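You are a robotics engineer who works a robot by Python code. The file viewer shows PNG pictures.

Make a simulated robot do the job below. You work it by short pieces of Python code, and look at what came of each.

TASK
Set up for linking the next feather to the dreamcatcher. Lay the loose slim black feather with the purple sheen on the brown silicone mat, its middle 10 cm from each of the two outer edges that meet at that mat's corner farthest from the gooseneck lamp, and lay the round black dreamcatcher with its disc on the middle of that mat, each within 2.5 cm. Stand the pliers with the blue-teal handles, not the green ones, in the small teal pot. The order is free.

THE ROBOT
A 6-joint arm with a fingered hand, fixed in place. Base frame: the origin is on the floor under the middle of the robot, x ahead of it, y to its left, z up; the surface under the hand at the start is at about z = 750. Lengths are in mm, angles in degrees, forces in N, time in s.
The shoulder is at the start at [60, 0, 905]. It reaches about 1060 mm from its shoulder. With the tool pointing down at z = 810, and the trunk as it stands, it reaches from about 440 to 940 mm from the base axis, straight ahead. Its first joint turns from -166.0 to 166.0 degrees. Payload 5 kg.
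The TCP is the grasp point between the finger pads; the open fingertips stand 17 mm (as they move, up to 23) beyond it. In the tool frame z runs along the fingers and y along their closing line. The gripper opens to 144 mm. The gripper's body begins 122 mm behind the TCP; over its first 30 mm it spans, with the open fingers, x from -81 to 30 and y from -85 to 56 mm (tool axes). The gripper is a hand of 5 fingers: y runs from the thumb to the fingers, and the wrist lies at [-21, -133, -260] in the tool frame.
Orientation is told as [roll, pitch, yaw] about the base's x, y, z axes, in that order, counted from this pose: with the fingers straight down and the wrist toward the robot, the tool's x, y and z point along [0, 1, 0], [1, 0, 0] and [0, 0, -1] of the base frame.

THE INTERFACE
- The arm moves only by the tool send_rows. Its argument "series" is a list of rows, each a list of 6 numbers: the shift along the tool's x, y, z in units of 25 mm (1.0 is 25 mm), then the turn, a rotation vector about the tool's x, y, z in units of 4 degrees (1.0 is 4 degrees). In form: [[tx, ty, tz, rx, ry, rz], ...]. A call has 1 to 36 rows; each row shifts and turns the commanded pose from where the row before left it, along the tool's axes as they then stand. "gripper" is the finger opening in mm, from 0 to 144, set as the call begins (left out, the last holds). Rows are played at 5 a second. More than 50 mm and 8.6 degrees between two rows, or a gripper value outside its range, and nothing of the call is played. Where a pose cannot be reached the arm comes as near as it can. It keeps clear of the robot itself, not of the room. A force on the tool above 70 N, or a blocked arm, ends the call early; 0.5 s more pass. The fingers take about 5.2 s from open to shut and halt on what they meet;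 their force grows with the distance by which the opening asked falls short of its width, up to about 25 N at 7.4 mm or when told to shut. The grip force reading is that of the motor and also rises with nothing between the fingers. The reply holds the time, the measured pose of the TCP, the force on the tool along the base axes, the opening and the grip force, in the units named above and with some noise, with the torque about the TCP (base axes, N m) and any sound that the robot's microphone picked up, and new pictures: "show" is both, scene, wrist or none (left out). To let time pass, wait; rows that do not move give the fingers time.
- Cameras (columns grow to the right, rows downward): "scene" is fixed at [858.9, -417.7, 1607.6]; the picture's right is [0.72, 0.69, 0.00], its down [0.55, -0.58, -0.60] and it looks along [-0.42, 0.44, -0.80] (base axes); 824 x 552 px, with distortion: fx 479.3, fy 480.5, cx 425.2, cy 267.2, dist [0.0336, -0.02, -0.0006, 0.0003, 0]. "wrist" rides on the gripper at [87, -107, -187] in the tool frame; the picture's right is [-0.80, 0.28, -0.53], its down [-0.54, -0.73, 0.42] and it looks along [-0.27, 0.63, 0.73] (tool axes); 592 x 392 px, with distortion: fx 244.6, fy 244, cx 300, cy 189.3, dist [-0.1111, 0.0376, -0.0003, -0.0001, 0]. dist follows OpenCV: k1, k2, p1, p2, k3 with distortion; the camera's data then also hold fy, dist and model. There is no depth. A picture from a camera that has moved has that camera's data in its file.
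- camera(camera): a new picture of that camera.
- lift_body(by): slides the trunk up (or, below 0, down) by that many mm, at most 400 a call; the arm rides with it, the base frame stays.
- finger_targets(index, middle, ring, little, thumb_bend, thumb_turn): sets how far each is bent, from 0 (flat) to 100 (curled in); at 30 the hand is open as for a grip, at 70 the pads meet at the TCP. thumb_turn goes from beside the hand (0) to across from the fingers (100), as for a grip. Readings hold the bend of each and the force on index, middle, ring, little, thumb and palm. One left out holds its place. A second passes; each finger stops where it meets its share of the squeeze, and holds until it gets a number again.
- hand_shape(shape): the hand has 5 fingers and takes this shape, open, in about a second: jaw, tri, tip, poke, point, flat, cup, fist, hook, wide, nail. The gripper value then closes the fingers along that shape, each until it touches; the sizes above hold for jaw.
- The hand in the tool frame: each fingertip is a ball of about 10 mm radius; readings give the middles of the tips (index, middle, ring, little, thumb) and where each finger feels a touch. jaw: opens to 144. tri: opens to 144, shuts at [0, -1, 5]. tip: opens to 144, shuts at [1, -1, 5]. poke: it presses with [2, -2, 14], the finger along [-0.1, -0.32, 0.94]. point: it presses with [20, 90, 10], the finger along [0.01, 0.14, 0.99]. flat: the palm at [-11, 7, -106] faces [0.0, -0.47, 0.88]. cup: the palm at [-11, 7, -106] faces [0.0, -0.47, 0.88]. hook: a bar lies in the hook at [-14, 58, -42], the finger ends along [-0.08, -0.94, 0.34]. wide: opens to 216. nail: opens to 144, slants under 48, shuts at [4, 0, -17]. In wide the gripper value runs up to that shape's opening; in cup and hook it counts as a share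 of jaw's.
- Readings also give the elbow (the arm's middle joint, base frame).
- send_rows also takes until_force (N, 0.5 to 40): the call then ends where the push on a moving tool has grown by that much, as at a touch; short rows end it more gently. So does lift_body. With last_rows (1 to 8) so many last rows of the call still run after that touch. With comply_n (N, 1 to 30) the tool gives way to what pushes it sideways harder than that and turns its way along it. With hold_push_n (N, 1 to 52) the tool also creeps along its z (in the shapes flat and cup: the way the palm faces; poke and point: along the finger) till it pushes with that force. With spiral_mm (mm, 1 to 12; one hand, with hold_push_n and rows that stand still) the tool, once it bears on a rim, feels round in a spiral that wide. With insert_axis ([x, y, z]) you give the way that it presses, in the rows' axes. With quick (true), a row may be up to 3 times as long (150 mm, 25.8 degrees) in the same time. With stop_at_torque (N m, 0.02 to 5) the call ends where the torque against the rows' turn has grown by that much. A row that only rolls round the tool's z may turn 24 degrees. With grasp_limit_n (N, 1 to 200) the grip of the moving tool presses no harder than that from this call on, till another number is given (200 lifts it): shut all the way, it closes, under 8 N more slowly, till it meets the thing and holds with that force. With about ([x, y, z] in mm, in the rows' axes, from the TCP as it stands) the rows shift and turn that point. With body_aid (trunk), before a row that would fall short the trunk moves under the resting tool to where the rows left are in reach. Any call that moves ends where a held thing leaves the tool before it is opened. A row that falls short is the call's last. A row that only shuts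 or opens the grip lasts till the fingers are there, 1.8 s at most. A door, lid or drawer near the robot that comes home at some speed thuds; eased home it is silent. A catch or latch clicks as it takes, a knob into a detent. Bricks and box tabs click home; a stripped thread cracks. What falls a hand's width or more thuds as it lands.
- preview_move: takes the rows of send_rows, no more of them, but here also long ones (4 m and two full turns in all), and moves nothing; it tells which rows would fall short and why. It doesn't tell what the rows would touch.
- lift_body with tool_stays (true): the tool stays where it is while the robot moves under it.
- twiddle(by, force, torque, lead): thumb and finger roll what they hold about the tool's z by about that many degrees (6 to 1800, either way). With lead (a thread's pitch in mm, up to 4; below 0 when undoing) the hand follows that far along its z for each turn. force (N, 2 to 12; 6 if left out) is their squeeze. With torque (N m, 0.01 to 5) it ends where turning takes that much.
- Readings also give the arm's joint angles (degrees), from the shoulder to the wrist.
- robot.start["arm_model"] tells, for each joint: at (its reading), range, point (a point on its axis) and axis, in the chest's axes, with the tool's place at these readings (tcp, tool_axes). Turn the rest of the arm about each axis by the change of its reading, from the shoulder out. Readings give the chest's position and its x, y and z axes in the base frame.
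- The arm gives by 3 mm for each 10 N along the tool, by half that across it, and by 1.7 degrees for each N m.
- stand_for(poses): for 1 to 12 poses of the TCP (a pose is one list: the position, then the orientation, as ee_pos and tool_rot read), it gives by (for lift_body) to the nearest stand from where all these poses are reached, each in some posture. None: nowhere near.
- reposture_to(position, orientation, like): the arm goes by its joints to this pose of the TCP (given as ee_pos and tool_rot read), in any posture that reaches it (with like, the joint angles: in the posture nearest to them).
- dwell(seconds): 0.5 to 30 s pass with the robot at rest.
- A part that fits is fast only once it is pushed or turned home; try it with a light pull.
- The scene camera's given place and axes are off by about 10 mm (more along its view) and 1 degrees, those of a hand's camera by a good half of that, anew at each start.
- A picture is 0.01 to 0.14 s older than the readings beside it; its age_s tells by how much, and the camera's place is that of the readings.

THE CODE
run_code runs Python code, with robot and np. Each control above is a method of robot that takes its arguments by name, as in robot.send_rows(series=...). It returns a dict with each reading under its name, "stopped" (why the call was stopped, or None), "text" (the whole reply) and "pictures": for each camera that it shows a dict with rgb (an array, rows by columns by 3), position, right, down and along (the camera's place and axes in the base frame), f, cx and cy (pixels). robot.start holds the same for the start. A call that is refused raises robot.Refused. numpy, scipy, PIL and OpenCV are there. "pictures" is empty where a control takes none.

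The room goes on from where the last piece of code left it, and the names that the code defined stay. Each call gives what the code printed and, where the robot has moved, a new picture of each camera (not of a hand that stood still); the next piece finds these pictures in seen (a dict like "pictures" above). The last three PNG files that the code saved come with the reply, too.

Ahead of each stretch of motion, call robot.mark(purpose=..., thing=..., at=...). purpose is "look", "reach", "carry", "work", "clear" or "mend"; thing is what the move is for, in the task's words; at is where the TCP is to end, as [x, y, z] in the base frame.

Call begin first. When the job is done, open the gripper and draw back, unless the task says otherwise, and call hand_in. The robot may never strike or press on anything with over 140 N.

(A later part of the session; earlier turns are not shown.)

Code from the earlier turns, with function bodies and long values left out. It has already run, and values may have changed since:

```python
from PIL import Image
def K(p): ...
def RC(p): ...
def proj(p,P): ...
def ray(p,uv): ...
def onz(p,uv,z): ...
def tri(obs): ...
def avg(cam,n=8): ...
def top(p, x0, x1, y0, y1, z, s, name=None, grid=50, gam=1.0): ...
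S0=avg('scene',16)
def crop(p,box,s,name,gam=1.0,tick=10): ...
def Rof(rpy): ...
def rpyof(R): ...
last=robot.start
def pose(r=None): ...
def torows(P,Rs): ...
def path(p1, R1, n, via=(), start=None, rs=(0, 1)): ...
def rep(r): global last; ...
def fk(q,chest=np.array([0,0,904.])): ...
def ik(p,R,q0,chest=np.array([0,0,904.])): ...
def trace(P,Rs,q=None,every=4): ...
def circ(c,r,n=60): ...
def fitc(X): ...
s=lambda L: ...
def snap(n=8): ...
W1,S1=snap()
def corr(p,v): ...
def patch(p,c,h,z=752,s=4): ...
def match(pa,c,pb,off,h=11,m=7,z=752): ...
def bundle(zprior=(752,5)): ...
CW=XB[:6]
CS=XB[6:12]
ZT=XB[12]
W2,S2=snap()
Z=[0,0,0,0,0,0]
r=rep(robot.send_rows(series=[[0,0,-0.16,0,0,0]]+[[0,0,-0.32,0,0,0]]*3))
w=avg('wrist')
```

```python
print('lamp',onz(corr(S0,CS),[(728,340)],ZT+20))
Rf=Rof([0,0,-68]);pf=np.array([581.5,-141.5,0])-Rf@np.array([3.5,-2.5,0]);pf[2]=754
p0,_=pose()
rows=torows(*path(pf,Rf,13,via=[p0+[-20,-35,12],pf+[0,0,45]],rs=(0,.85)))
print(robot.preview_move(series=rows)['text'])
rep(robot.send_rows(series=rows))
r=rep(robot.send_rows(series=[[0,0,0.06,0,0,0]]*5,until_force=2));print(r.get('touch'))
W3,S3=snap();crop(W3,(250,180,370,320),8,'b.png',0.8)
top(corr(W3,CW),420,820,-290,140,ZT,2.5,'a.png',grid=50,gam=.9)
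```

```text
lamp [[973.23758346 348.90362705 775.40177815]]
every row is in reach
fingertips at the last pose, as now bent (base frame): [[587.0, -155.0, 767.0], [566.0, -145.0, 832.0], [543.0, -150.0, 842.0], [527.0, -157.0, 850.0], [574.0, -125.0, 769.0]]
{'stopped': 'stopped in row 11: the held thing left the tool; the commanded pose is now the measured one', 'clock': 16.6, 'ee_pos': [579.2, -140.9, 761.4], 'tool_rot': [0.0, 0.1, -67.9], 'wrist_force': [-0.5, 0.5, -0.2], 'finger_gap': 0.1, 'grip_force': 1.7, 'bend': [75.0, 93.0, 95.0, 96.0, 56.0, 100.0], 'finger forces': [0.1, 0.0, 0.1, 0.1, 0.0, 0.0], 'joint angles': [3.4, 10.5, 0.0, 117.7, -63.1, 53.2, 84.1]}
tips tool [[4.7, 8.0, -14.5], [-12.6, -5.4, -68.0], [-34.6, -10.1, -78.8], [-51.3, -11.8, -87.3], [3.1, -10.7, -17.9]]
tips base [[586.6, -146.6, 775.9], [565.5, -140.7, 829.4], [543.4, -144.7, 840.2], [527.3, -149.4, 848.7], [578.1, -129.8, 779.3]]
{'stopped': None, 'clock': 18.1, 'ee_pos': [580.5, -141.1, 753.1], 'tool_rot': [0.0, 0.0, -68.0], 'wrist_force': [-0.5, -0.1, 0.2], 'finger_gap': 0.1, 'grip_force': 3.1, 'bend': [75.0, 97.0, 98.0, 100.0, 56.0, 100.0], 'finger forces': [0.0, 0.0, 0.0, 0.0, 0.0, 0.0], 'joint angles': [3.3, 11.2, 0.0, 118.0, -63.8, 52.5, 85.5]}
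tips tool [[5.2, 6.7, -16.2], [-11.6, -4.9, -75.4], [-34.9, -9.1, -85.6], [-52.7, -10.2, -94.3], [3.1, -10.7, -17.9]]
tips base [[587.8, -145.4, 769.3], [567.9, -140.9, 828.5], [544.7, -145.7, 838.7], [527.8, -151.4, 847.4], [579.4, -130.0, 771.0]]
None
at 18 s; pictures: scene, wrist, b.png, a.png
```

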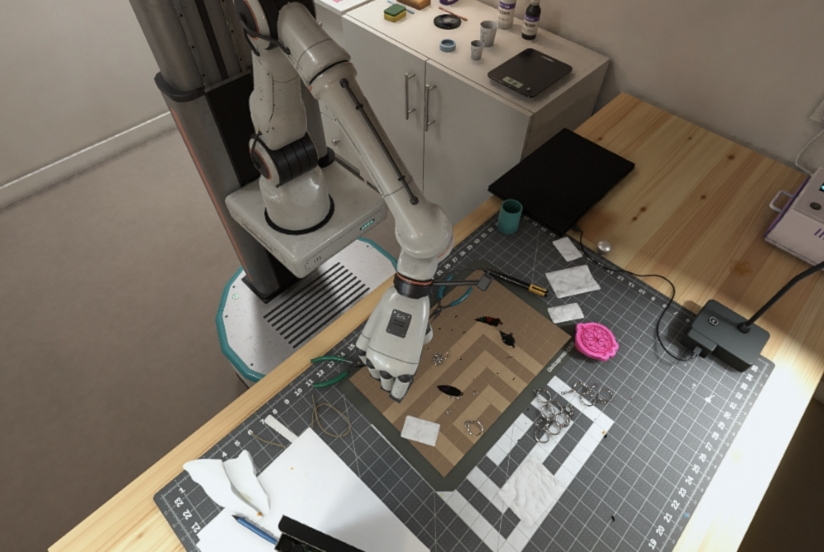

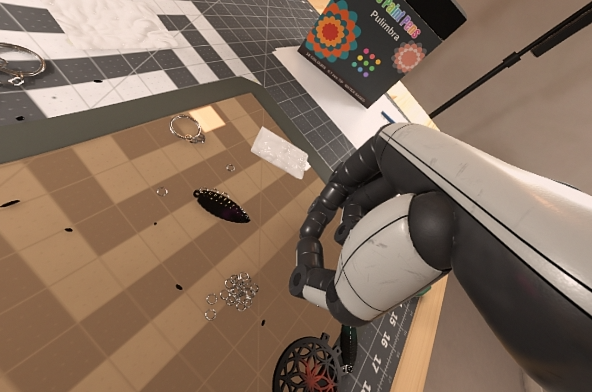

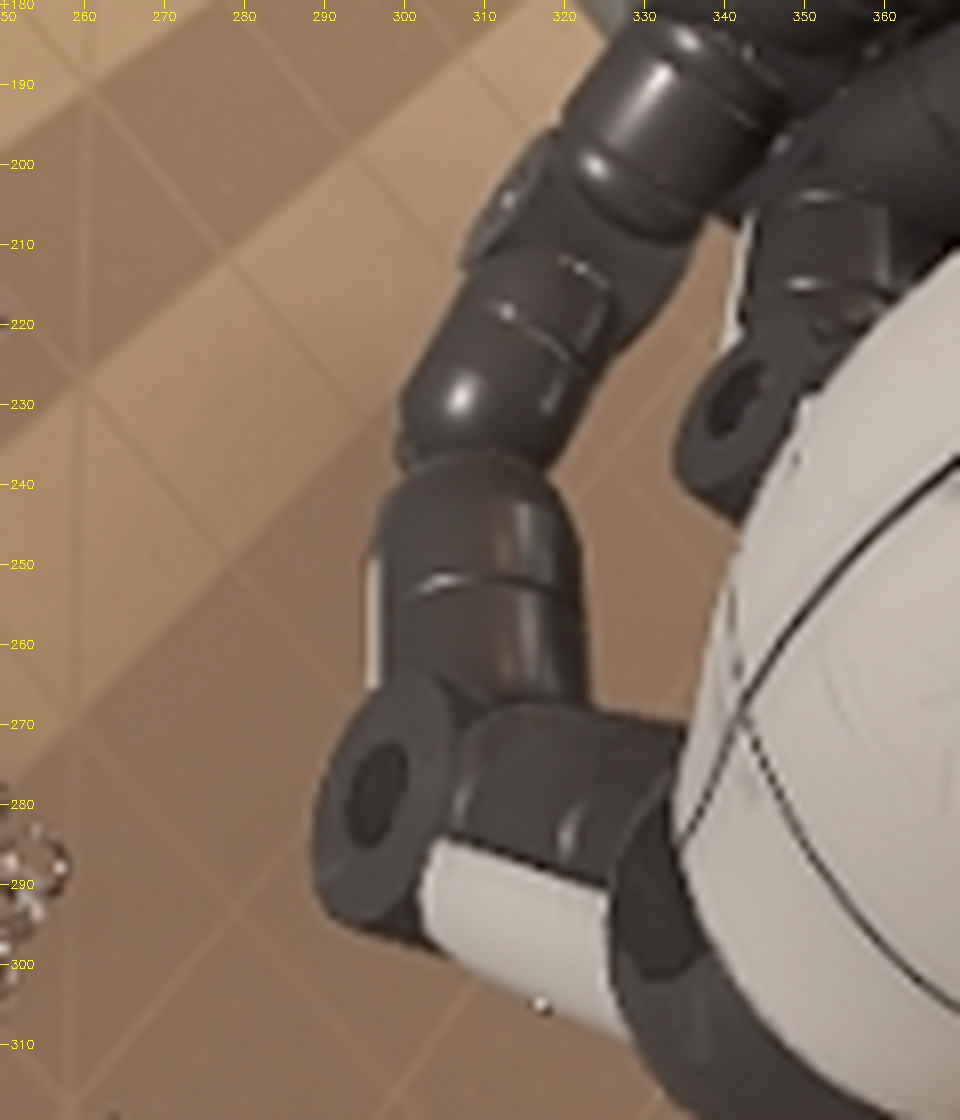

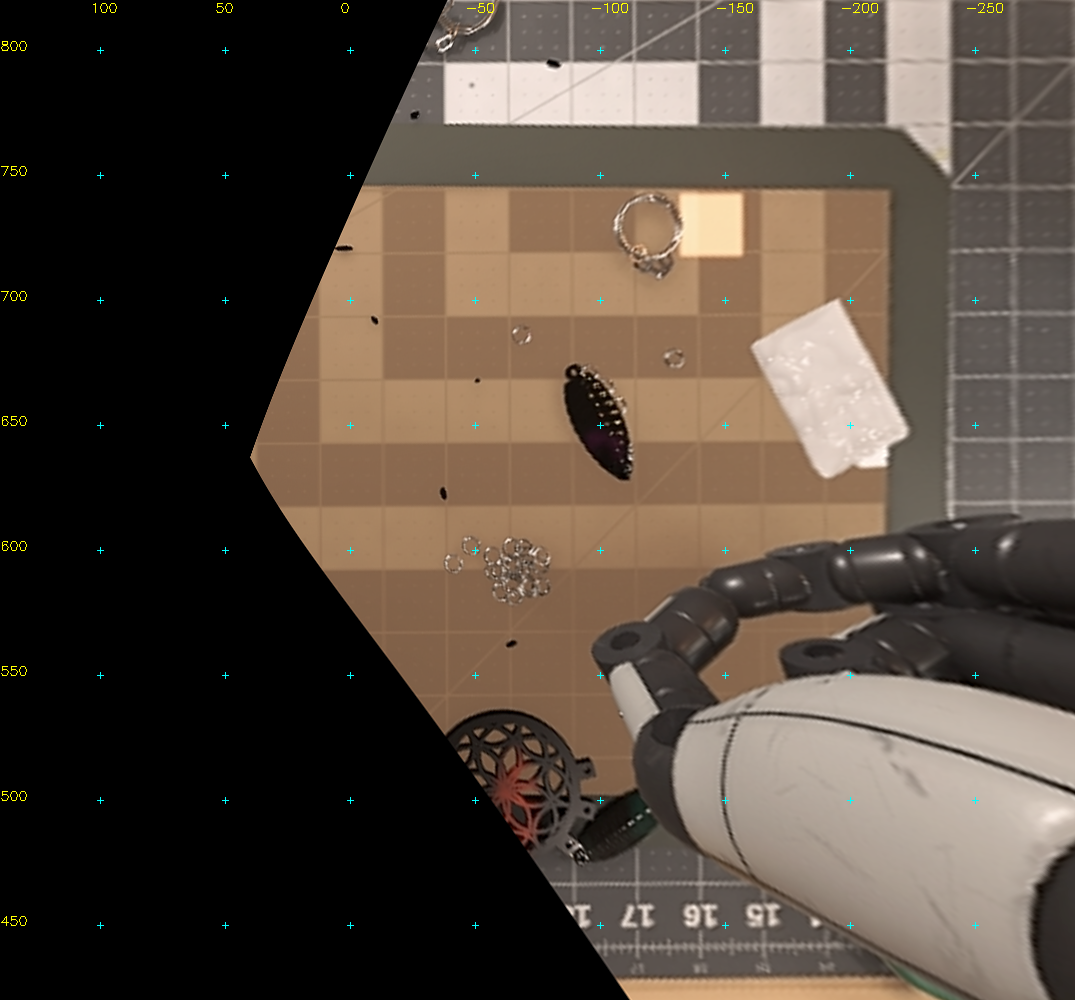

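```python
W3=dict(W3,rgb=avg('wrist',20)['rgb'])
a=top(corr(W3,CW),610,700,-145,-55,ZT+1,8,None,grid=10,gam=.6)
b=top(corr(W1,CW),610,700,-145,-55,ZT+1,8,None,grid=10,gam=.7)
Image.fromarray(np.hstack([a,b])).save('a.png')
crop(W3,(180,170,265,240),14,'b.png',0.6)
top(corr(S3,CS),560,740,-180,20,ZT+1,5,'c.png',grid=20,gam=.7)
```

```text
at 18 s; pictures: a.png, b.png, c.png
```

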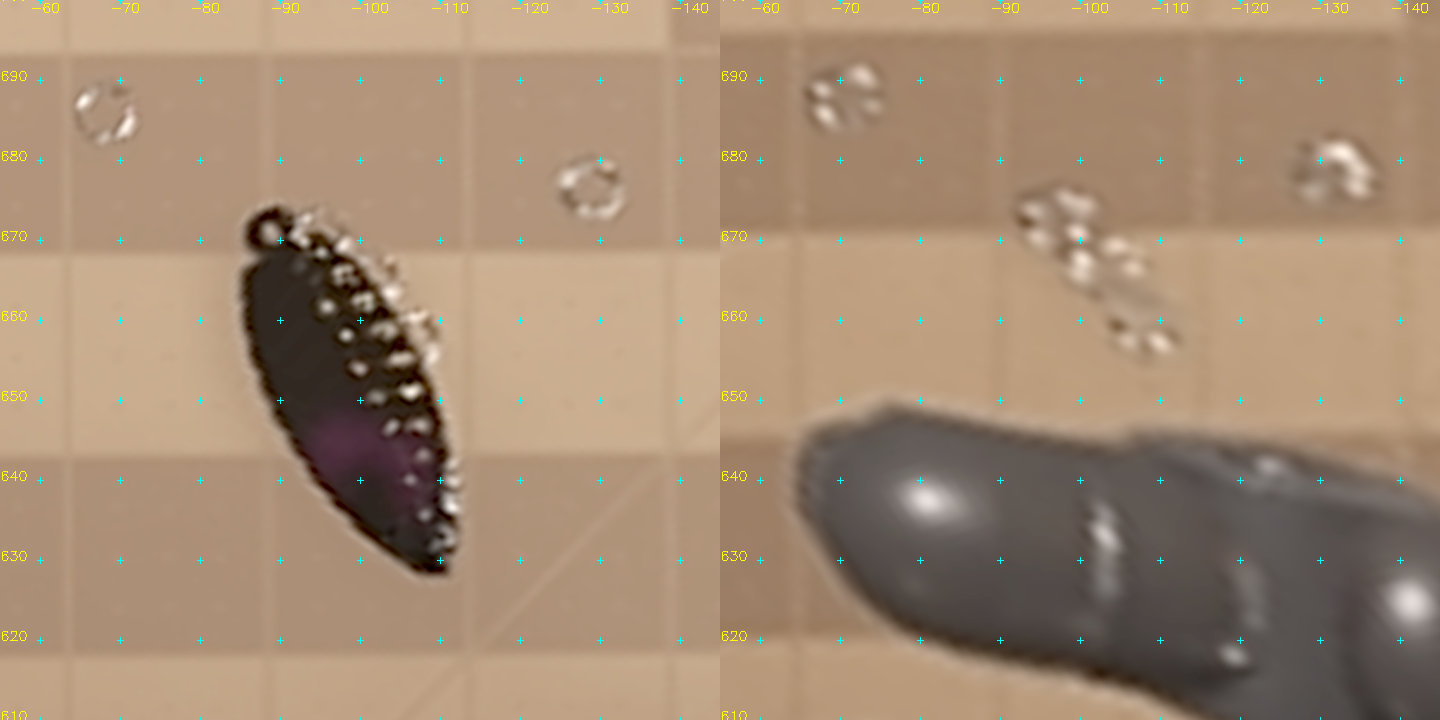

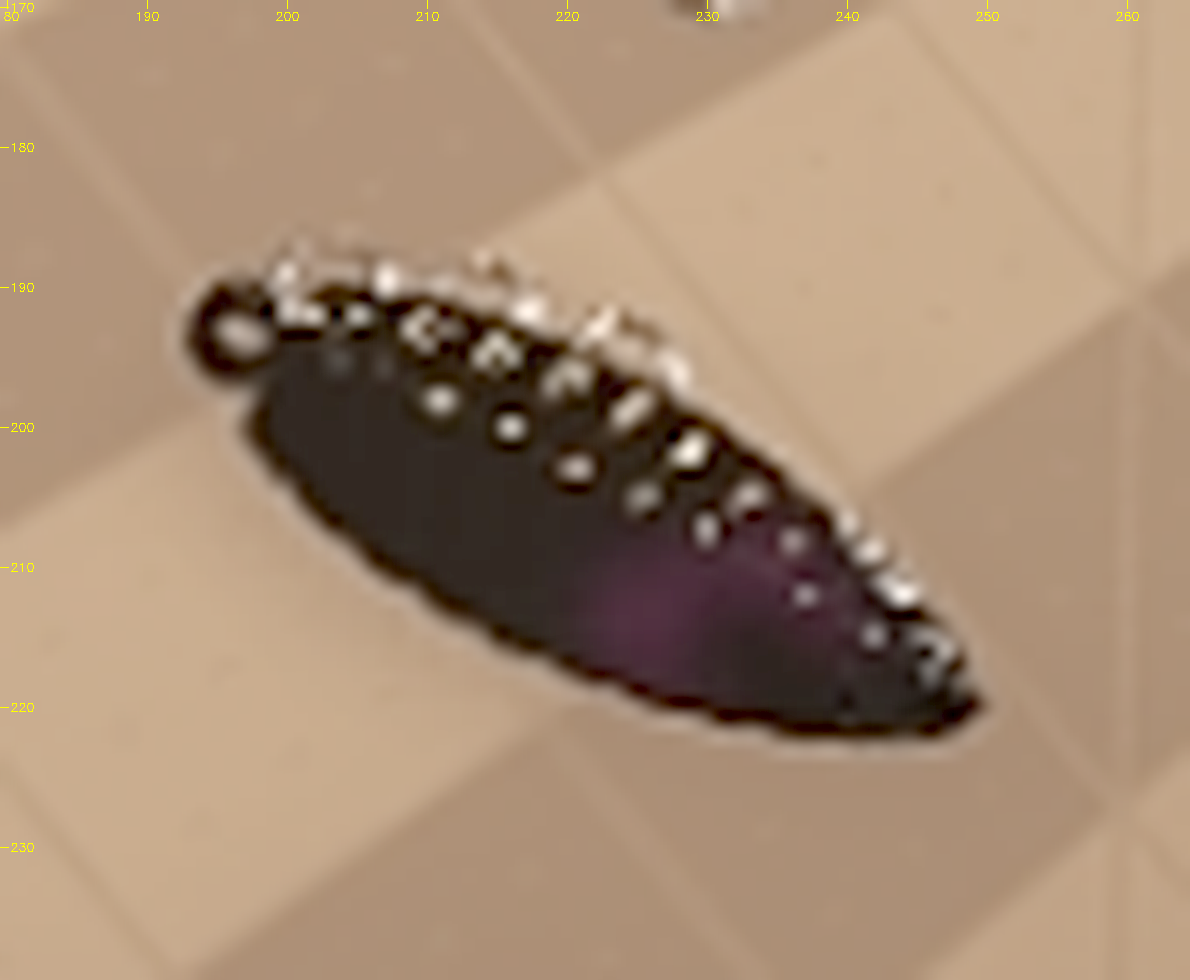

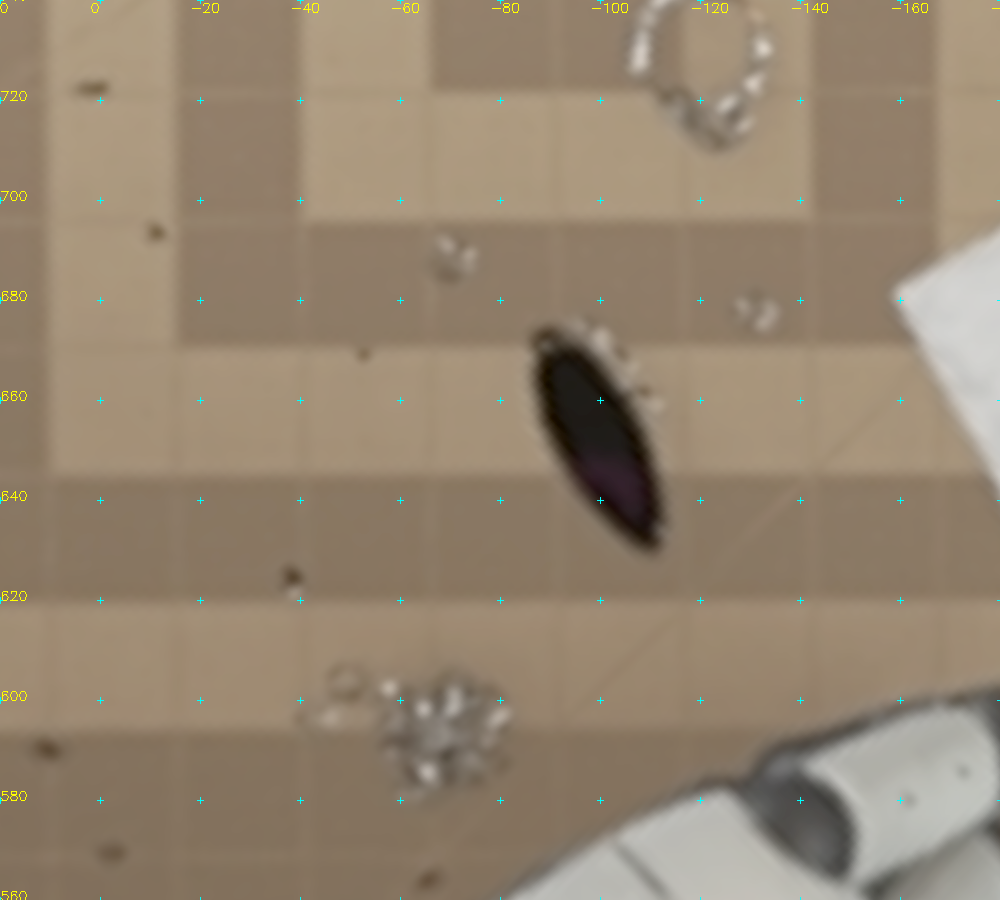

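```python
Rg=Rof([0,0,-69]);pg=np.array([652.8,-99,0])-Rg@np.array([-1,-2,0]);pg[2]=756
robot.mark(purpose='mend',thing='loose slim black feather with the purple sheen',at=[pg[0],pg[1],749])
p0,_=pose()
rep(robot.send_rows(series=torows(*path(pg,Rg,10,via=[p0+[5,3,28],pg+[0,0,28]])),gripper=30))
W4,S4=snap()
def toolcam(w):
    q=corr(w,CW);p,R=w['ee']
    # frame: x = tool x, y = -tool y, z = -tool z
    M=R@np.diag([1,-1,-1.])
    q['position']=M.T@(q['position']-p)
    for k in ('right','down','along'):q[k]=M.T@q[k]
    return q
top(toolcam(W4),-45,45,-50,50,ZT+2-last['ee_pos'][2],9,'a.png',grid=10,gam=.7)
top(corr(W4,CW),610,700,-145,-55,ZT+1,8,'b.png',grid=10,gam=.6)
```

```text
{'stopped': None, 'clock': 20.7, 'ee_pos': [655.9, -99.3, 758.9], 'tool_rot': [-0.1, 0.0, -69.1], 'wrist_force': [-0.1, 0.4, 0.3], 'finger_gap': 29.8, 'grip_force': 0.1, 'bend': [71.0, 93.0, 95.0, 96.0, 48.0, 100.0], 'finger forces': [0.1, 0.1, 0.1, 0.0, 0.0, 0.0], 'joint angles': [-1.8, 21.7, 0.0, 102.7, -62.3, 60.9, 82.5]}
tips tool [[3.5, 26.2, -14.8], [-11.8, -4.8, -67.2], [-34.6, -10.5, -78.8], [-51.7, -11.2, -87.3], [3.2, -25.4, -16.3]]
tips base [[668.5, -122.5, 773.7], [643.3, -99.0, 826.1], [620.0, -101.8, 837.8], [603.7, -107.2, 846.3], [649.9, -74.4, 775.2]]
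at 21 s; pictures: scene, wrist, a.png, b.png
```

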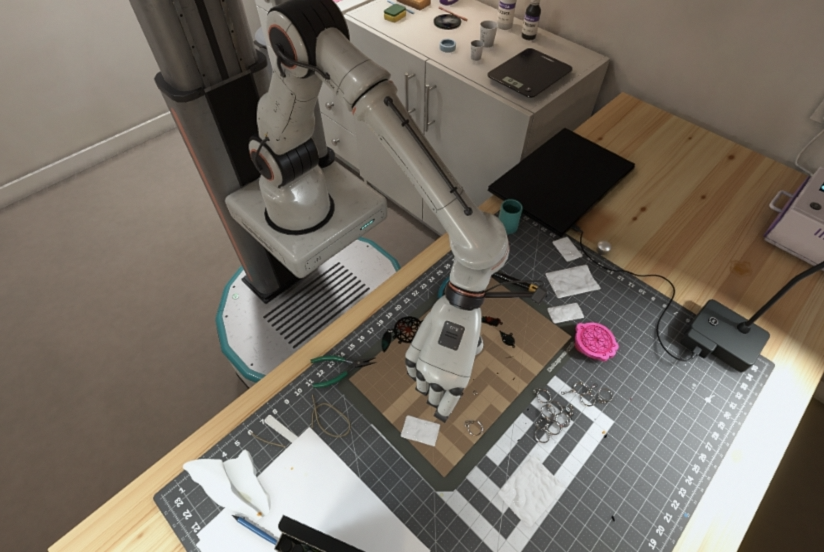

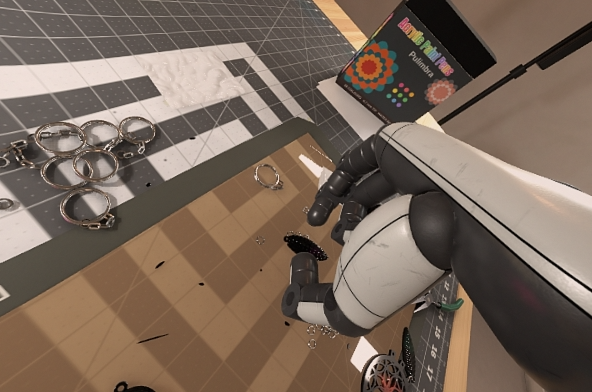

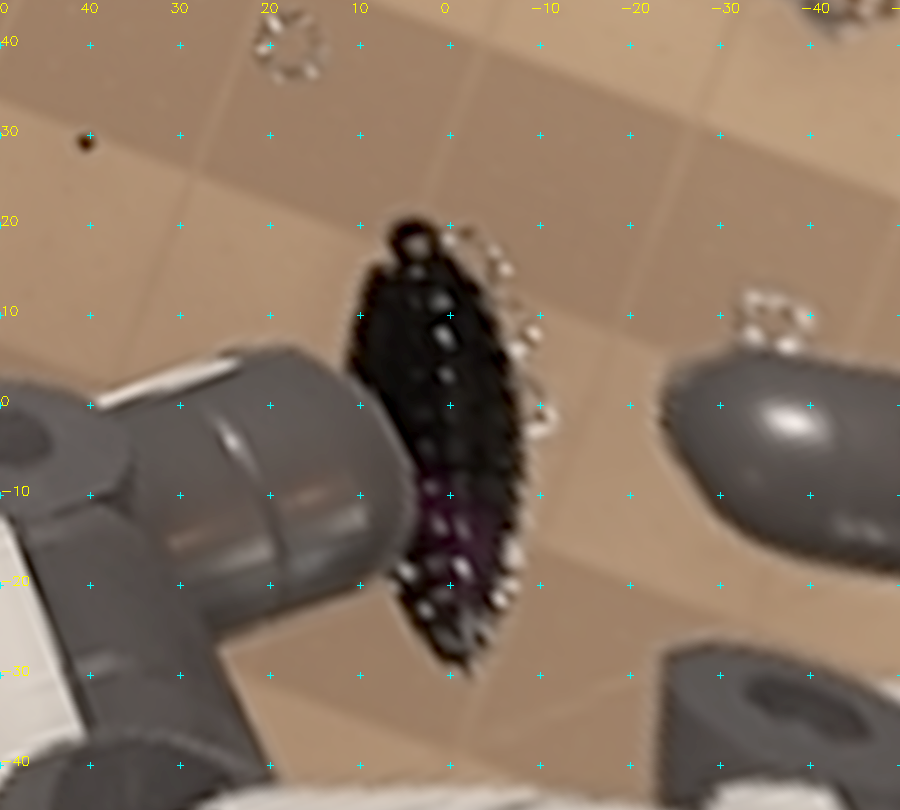

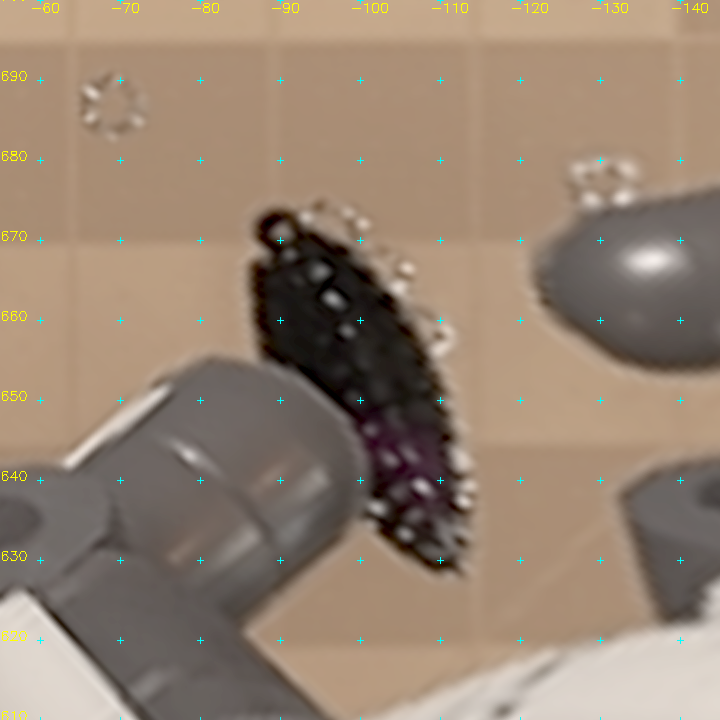

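```python
r=rep(robot.send_rows(series=[[-0.02,0,0.12,0,0,0]]*2+[[0,0,0.06,0,0,0]]*8,until_force=3));print(r.get('touch'))
if r['stopped']:
    r=rep(robot.send_rows(series=[Z]*6,gripper=0,grasp_limit_n=5,hold_push_n=3));print(r.get('touch'))
W5,S5=snap();crop(W5,(250,180,370,320),8,'b.png',0.8)
top(toolcam(W5),-45,45,-50,50,8,9,'a.png',grid=10,gam=.7)
```

```text
{'stopped': "stopped in row 6: the force on the tool changed by as much as was asked; the commanded pose now lies on the row's line, as far along as the tool got", 'clock': 22.5, 'ee_pos': [652.3, -101.7, 749.8], 'tool_rot': [-0.1, 0.0, -69.1], 'wrist_force': [1.3, -0.9, 0.4], 'finger_gap': 30.3, 'grip_force': 0.0, 'bend': [71.0, 93.0, 95.0, 96.0, 48.0, 100.0], 'finger forces': [1.2, 0.0, 0.0, 0.1, 0.1, 0.0], 'joint angles': [-1.7, 22.0, 0.0, 103.7, -62.8, 59.8, 84.1]}
tips tool [[2.6, 24.5, -16.3], [-11.8, -4.8, -67.2], [-34.6, -10.5, -78.8], [-51.7, -11.2, -87.3], [3.2, -25.4, -16.3]]
tips base [[663.5, -123.7, 766.1], [639.7, -101.4, 817.0], [616.4, -104.2, 828.7], [600.1, -109.6, 837.2], [646.3, -76.8, 766.1]]
[[7.6, 19.9, -5.2], None, None, None, None]
{'stopped': None, 'clock': 24.8, 'ee_pos': [651.9, -101.4, 749.7], 'tool_rot': [-0.1, 0.0, -69.0], 'wrist_force': [0.6, -0.5, 3.0], 'finger_gap': 9.1, 'grip_force': 5.2, 'bend': [74.0, 99.0, 100.0, 100.0, 51.0, 100.0], 'finger forces': [7.0, 0.1, 0.1, 0.0, 5.4, 0.1], 'joint angles': [-1.7, 22.0, 0.0, 103.8, -62.8, 59.7, 84.1]}
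tips tool [[4.9, 14.1, -15.0], [-11.6, -3.9, -80.8], [-35.5, -7.3, -91.2], [-51.9, -7.4, -97.5], [3.7, -19.3, -17.2]]
tips base [[661.6, -112.8, 764.7], [639.8, -101.9, 830.5], [616.3, -107.2, 841.0], [601.0, -113.0, 847.3], [648.5, -82.0, 766.9]]
[[0.0, 6.5, -6.9], None, None, None, [-2.0, -10.8, -6.0]]
at 26 s; pictures: scene, wrist, b.png, a.png
```

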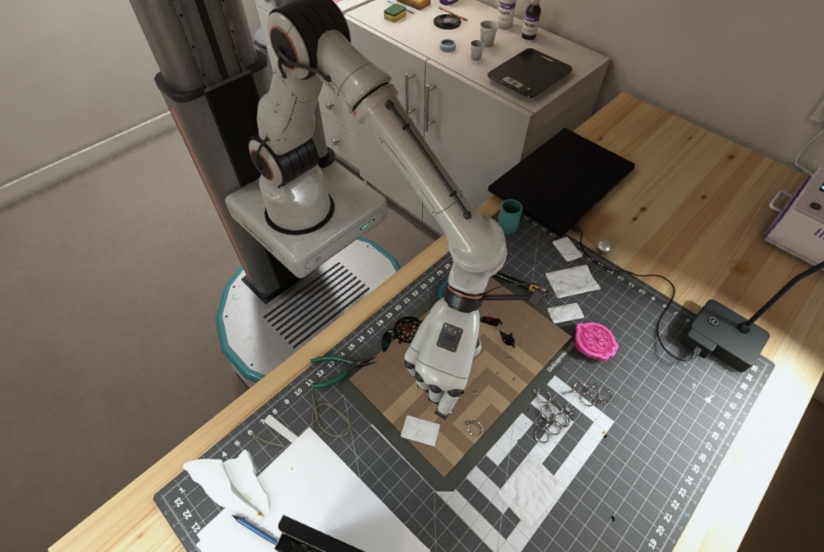

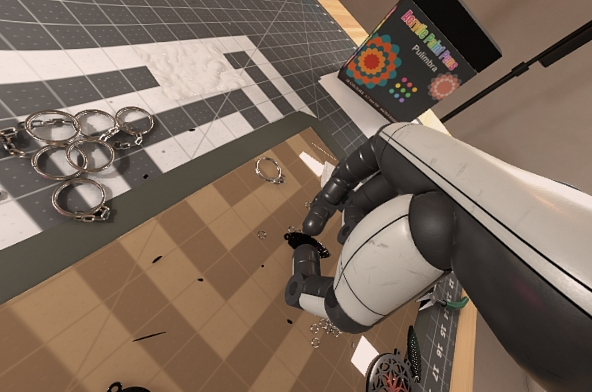

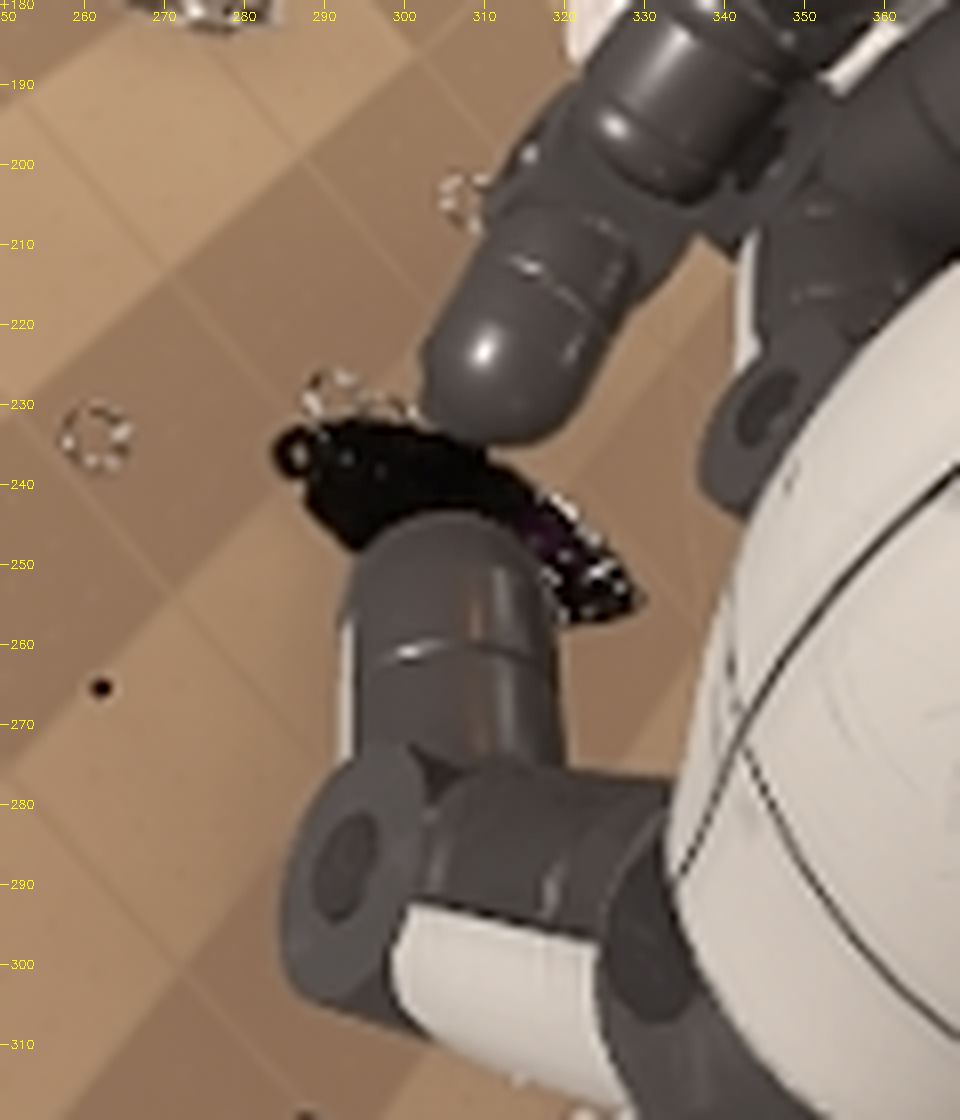

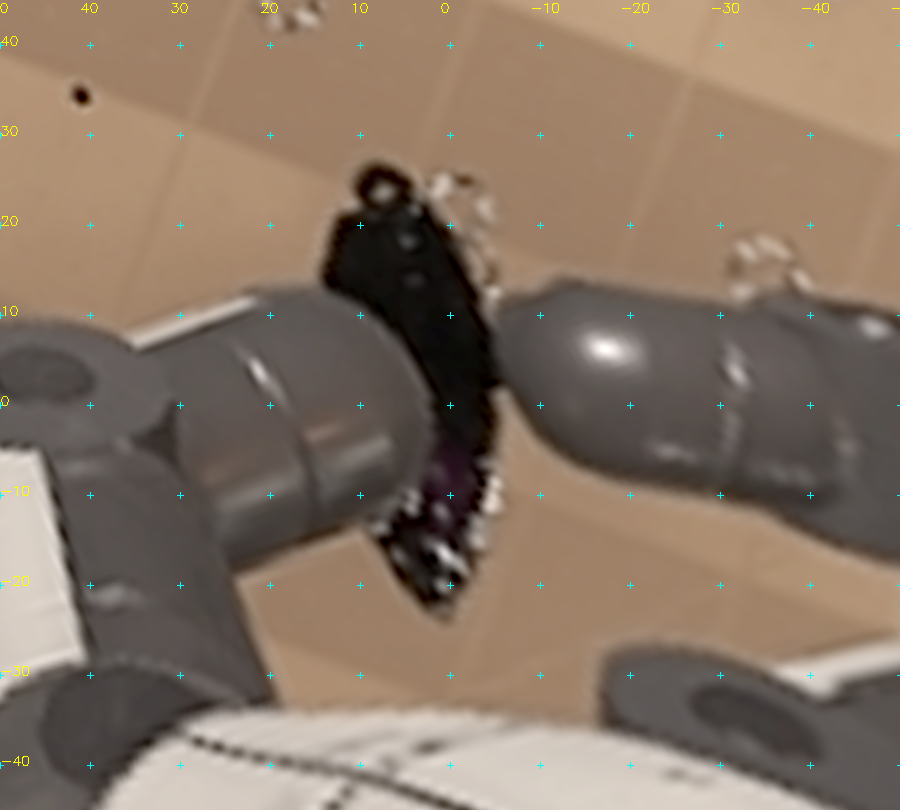

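```python
p0,Rf=pose();pf=np.array([581.5,-141.5,0])-Rf@np.array([1.5,-4,0]);pf[2]=751.5
robot.mark(purpose='carry',thing='loose slim black feather with the purple sheen',at=pf.tolist())
r=rep(robot.send_rows(series=torows(*path(pf,Rf,14,via=[p0+[0,0,16],(p0+pf)/2+[0,0,8],pf+[0,0,10]]))));print(r.get('touch'))
w=avg('wrist',3);crop(w,(250,180,370,320),8,'b.png',0.8)
```

```text
{'stopped': None, 'clock': 29.4, 'ee_pos': [583.2, -145.3, 748.6], 'tool_rot': [-0.1, 0.0, -69.1], 'wrist_force': [-0.5, 0.9, 0.9], 'finger_gap': 8.5, 'grip_force': 5.0, 'bend': [74.0, 99.0, 100.0, 100.0, 51.0, 100.0], 'finger forces': [6.3, 0.0, 0.1, 0.0, 6.0, 0.1], 'joint angles': [3.7, 12.6, 0.0, 117.0, -64.1, 52.9, 86.2]}
tips tool [[4.9, 14.1, -15.0], [-11.6, -3.9, -80.8], [-36.5, -7.1, -91.3], [-51.9, -7.4, -97.5], [3.7, -19.3, -17.2]]
tips base [[592.8, -156.7, 763.6], [571.1, -145.7, 829.4], [546.7, -151.6, 840.0], [532.2, -156.8, 846.2], [579.8, -125.9, 765.8]]
[[0.1, 6.3, -6.2], None, None, None, [-1.7, -10.8, -6.3]]
at 29 s; pictures: scene, wrist, b.png
```

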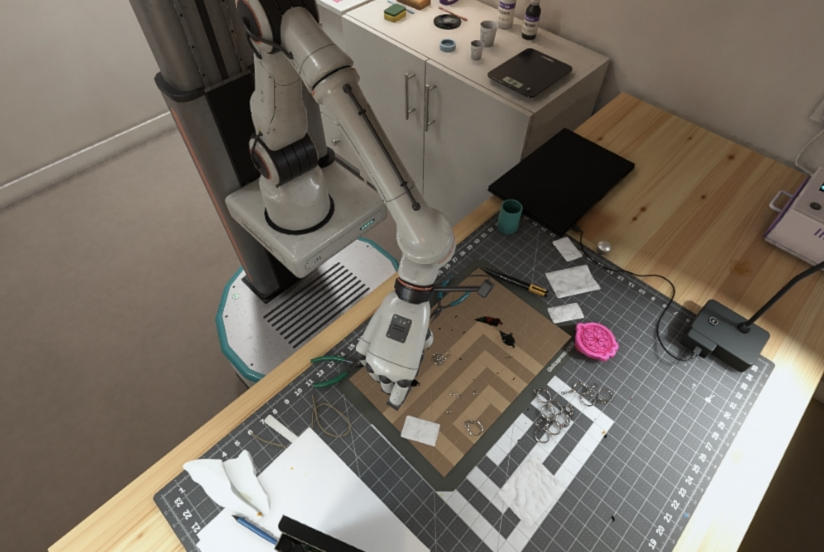

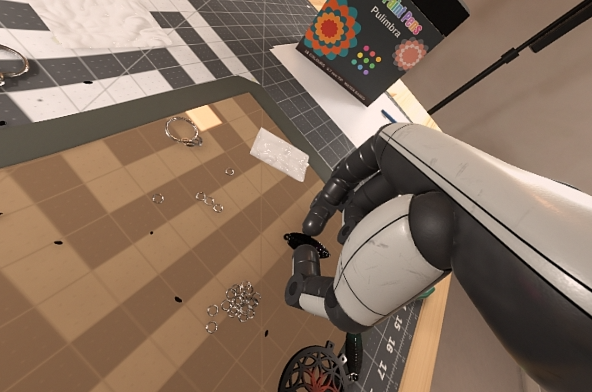

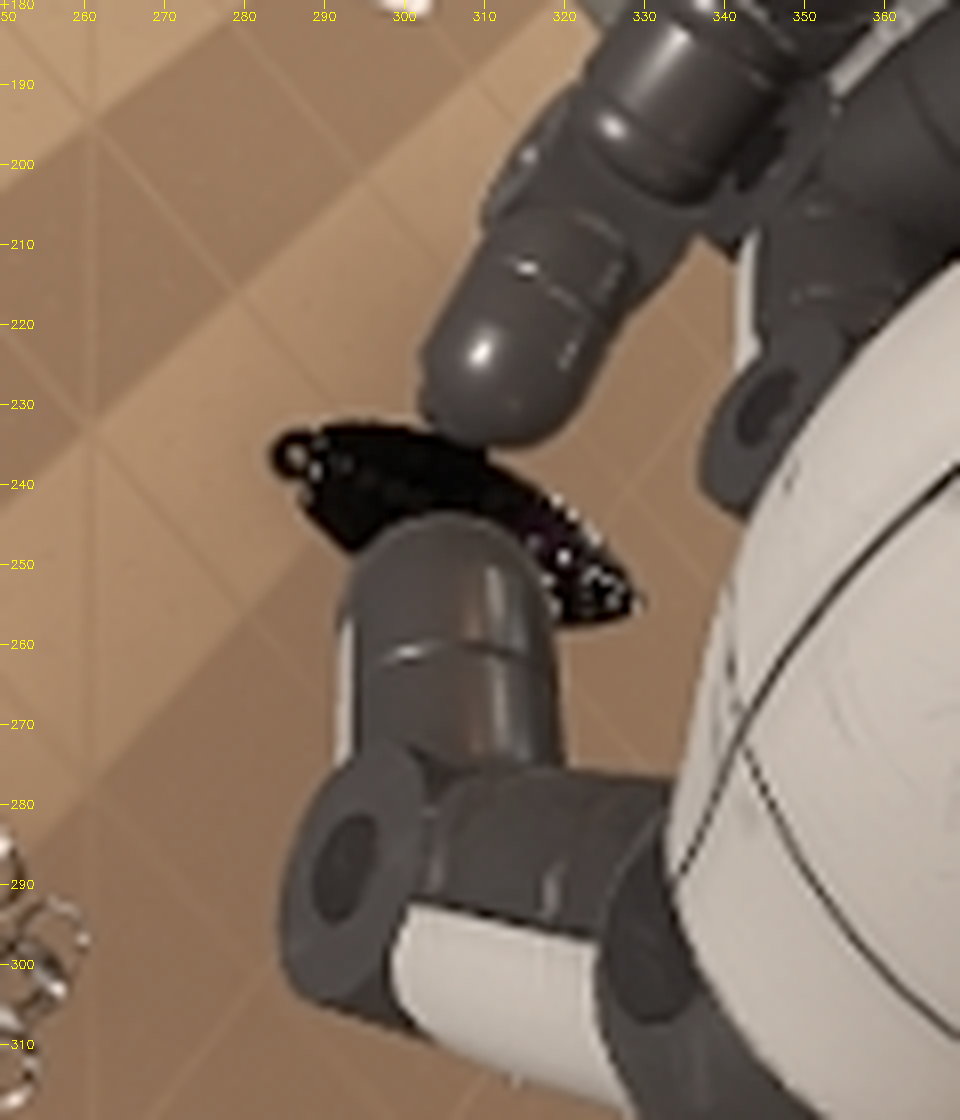

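```python
p0,Ra=pose()
p1=np.array([555,-115,792.])
robot.mark(purpose='clear',thing='loose slim black feather with the purple sheen',at=p1.tolist())
rows=[[0,0,-0.012,0,0,0]]*3+torows(*path(p1,Rof([0,0,-52]),8,via=[p0+[0,0,35]],rs=(.25,1)))
r=rep(robot.send_rows(series=rows,gripper=51))
W6,S6=snap()
top(corr(W6,CW),440,680,-260,20,ZT+1,4,'a.png',grid=20,gam=.7)
crop(W6,(240,270,380,392),8,'b.png',0.6)
```

```text
{'stopped': None, 'clock': 33.4, 'ee_pos': [554.4, -115.6, 791.8], 'tool_rot': [0.1, 0.1, -51.9], 'wrist_force': [0.1, 0.1, -0.4], 'finger_gap': 51.3, 'grip_force': 0.1, 'bend': [64.0, 93.0, 95.0, 96.0, 48.0, 100.0], 'finger forces': [0.0, 0.1, 0.0, 0.0, 0.1, 0.0], 'joint angles': [3.6, -0.2, 0.0, 125.5, -58.2, 44.1, 70.5]}
tips tool [[1.6, 35.6, -13.3], [-12.0, -4.6, -66.2], [-35.7, -10.6, -78.2], [-52.9, -12.4, -88.1], [2.6, -36.9, -14.0]]
tips base [[577.6, -142.7, 805.0], [542.1, -119.5, 858.0], [519.7, -129.5, 870.0], [505.1, -138.7, 879.8], [533.7, -85.0, 805.9]]
at 33 s; pictures: scene, wrist, a.png, b.png
```

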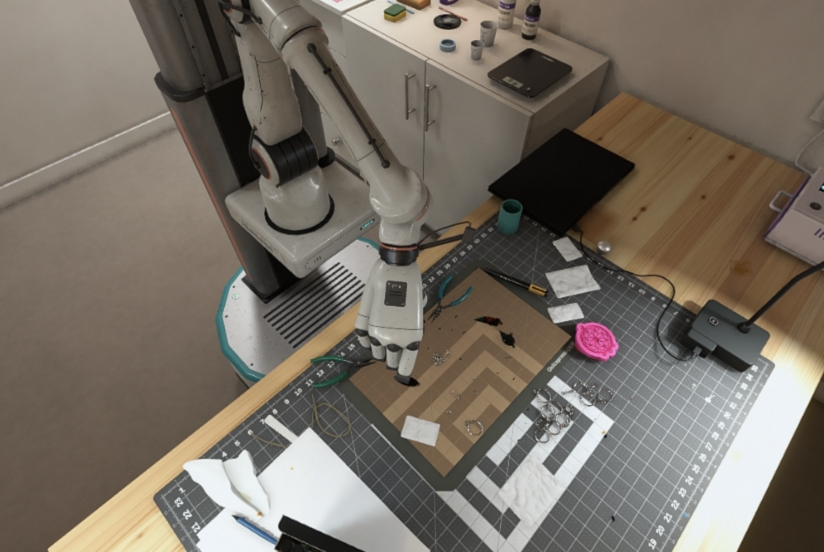

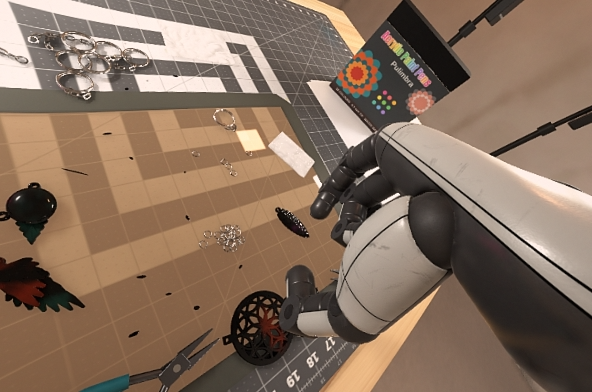

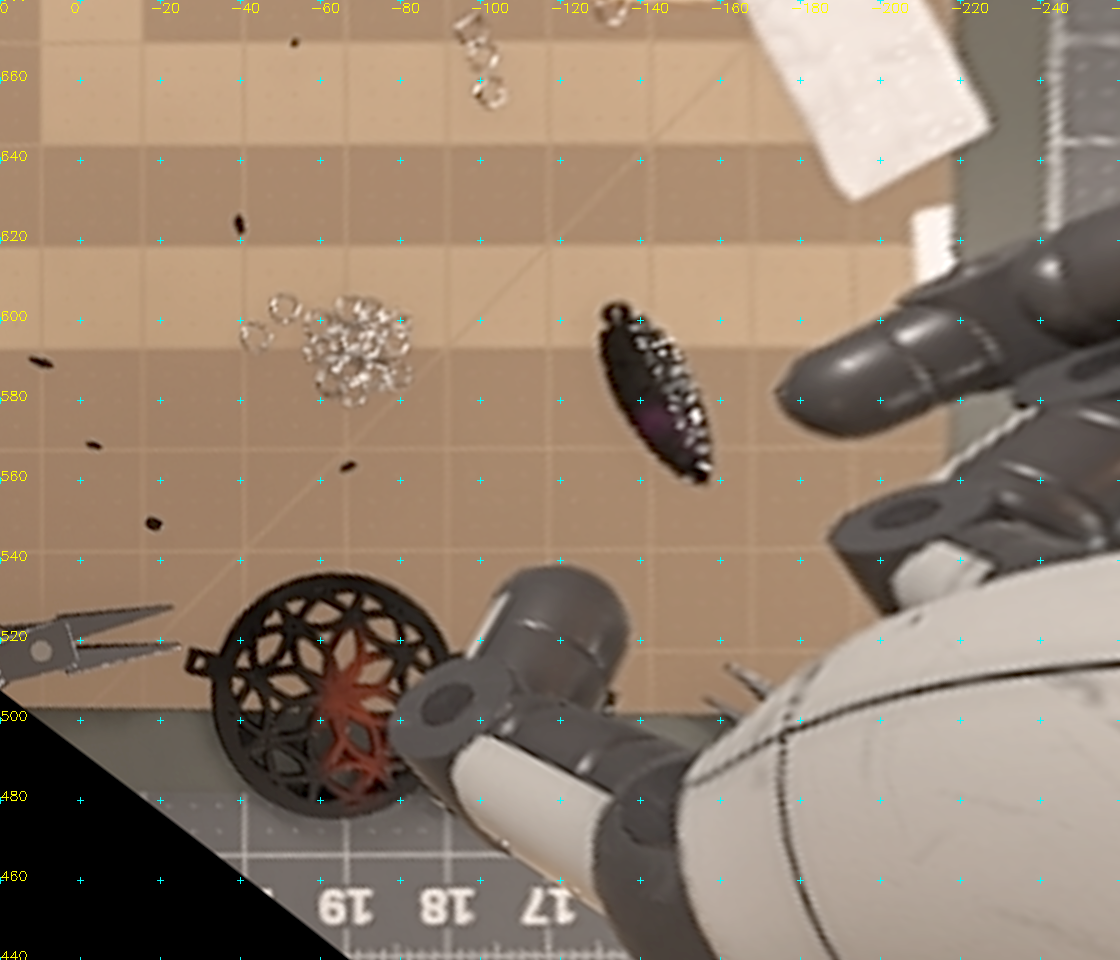

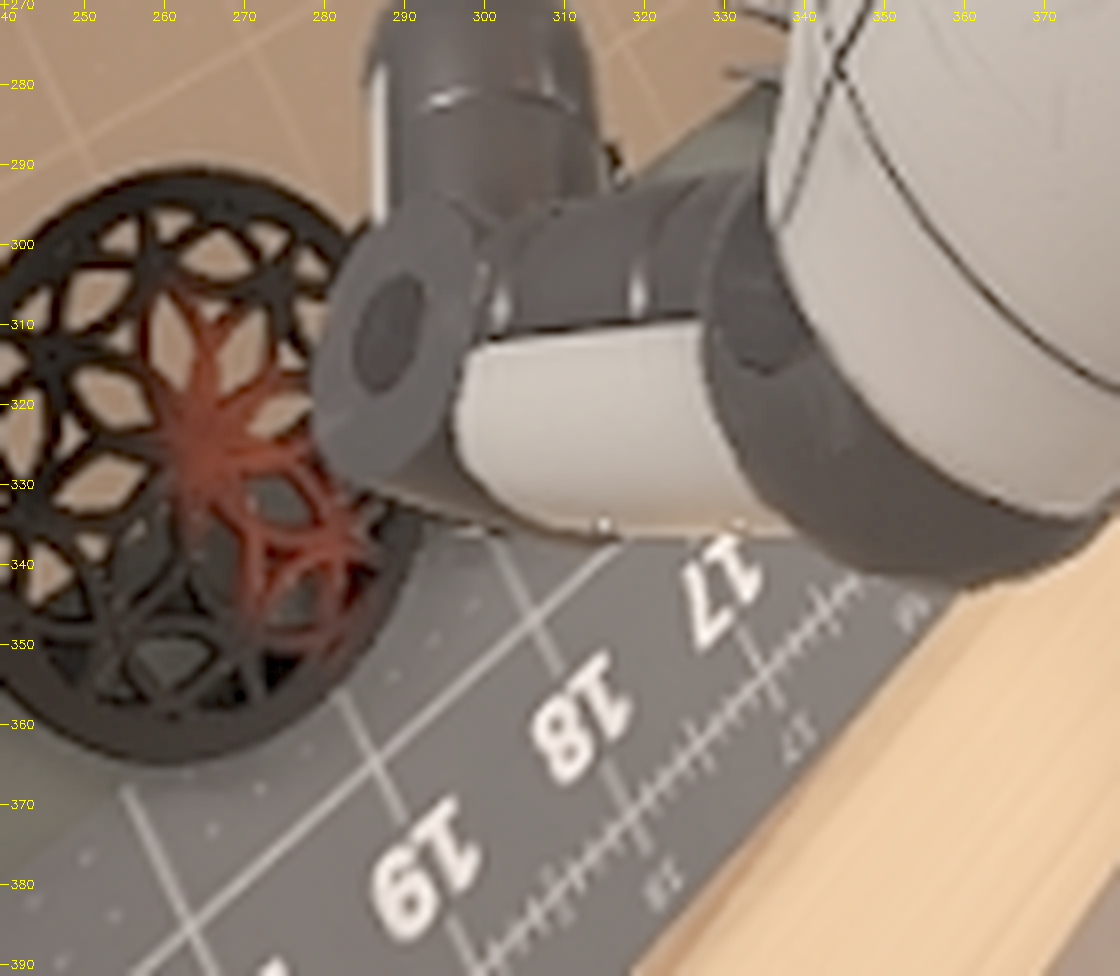

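```python
Rg=Rof([0,0,-22]);pg=np.array([505.7,-62.3,0])-Rg@np.array([-1,-1,0]);pg[2]=771
robot.mark(purpose='reach',thing='round black dreamcatcher',at=[pg[0],pg[1],753])
p0,_=pose()
PP=path(pg,Rg,8,via=[pg+[0,0,22]]);rows=torows(*PP)
t=robot.preview_move(series=rows)['text'];print(t);trace(*PP)
if t.startswith('every'):
    r=rep(robot.send_rows(series=rows,gripper=62))
    W7,S7=snap()
    top(corr(W7,CW),430,600,-160,130,ZT+2,4.5,'a.png',grid=20,gam=.7)
    crop(W7,(240,180,380,350),6,'b.png',0.6)
```

```text
every row is in reach
fingertips at the last pose, as now bent (base frame): [[540.0, -74.0, 785.0], [497.0, -70.0, 839.0], [484.0, -91.0, 850.0], [476.0, -105.0, 860.0], [473.0, -45.0, 787.0]]
0 [ 554. -116.  792.] [  3.  -0.   0. 125. -58.  44.  71.] 0.0 wrist [ 455.  -24. 1052.]
4 [519. -75. 787.] [  2.  -8.  -0. 135. -53.  34.  61.] 0.0 wrist [ 400.  -12. 1048.]
8 [507. -62. 771.] [  6. -11.  -0. 140. -39.  21.  40.] 0.0 wrist [ 375.  -32. 1031.]
{'stopped': None, 'clock': 35.9, 'ee_pos': [506.9, -62.0, 770.8], 'tool_rot': [0.1, -0.2, -22.1], 'wrist_force': [-0.5, 0.3, 0.6], 'finger_gap': 61.9, 'grip_force': 0.0, 'bend': [56.0, 93.0, 95.0, 96.0, 48.0, 100.0], 'finger forces': [0.1, 0.0, 0.1, 0.0, 0.1, 0.0], 'joint angles': [5.9, -10.9, 0.0, 139.9, -38.5, 20.3, 40.2]}
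tips tool [[-0.2, 40.9, -3.1], [-12.0, -4.6, -66.2], [-35.7, -10.6, -78.2], [-52.9, -12.4, -88.1], [-0.3, -42.6, -4.6]]
tips base [[544.7, -77.6, 774.0], [497.9, -71.4, 837.0], [483.3, -91.1, 848.9], [475.2, -106.4, 858.8], [467.3, -46.3, 775.3]]
at 36 s; pictures: scene, wrist, a.png, b.png
```

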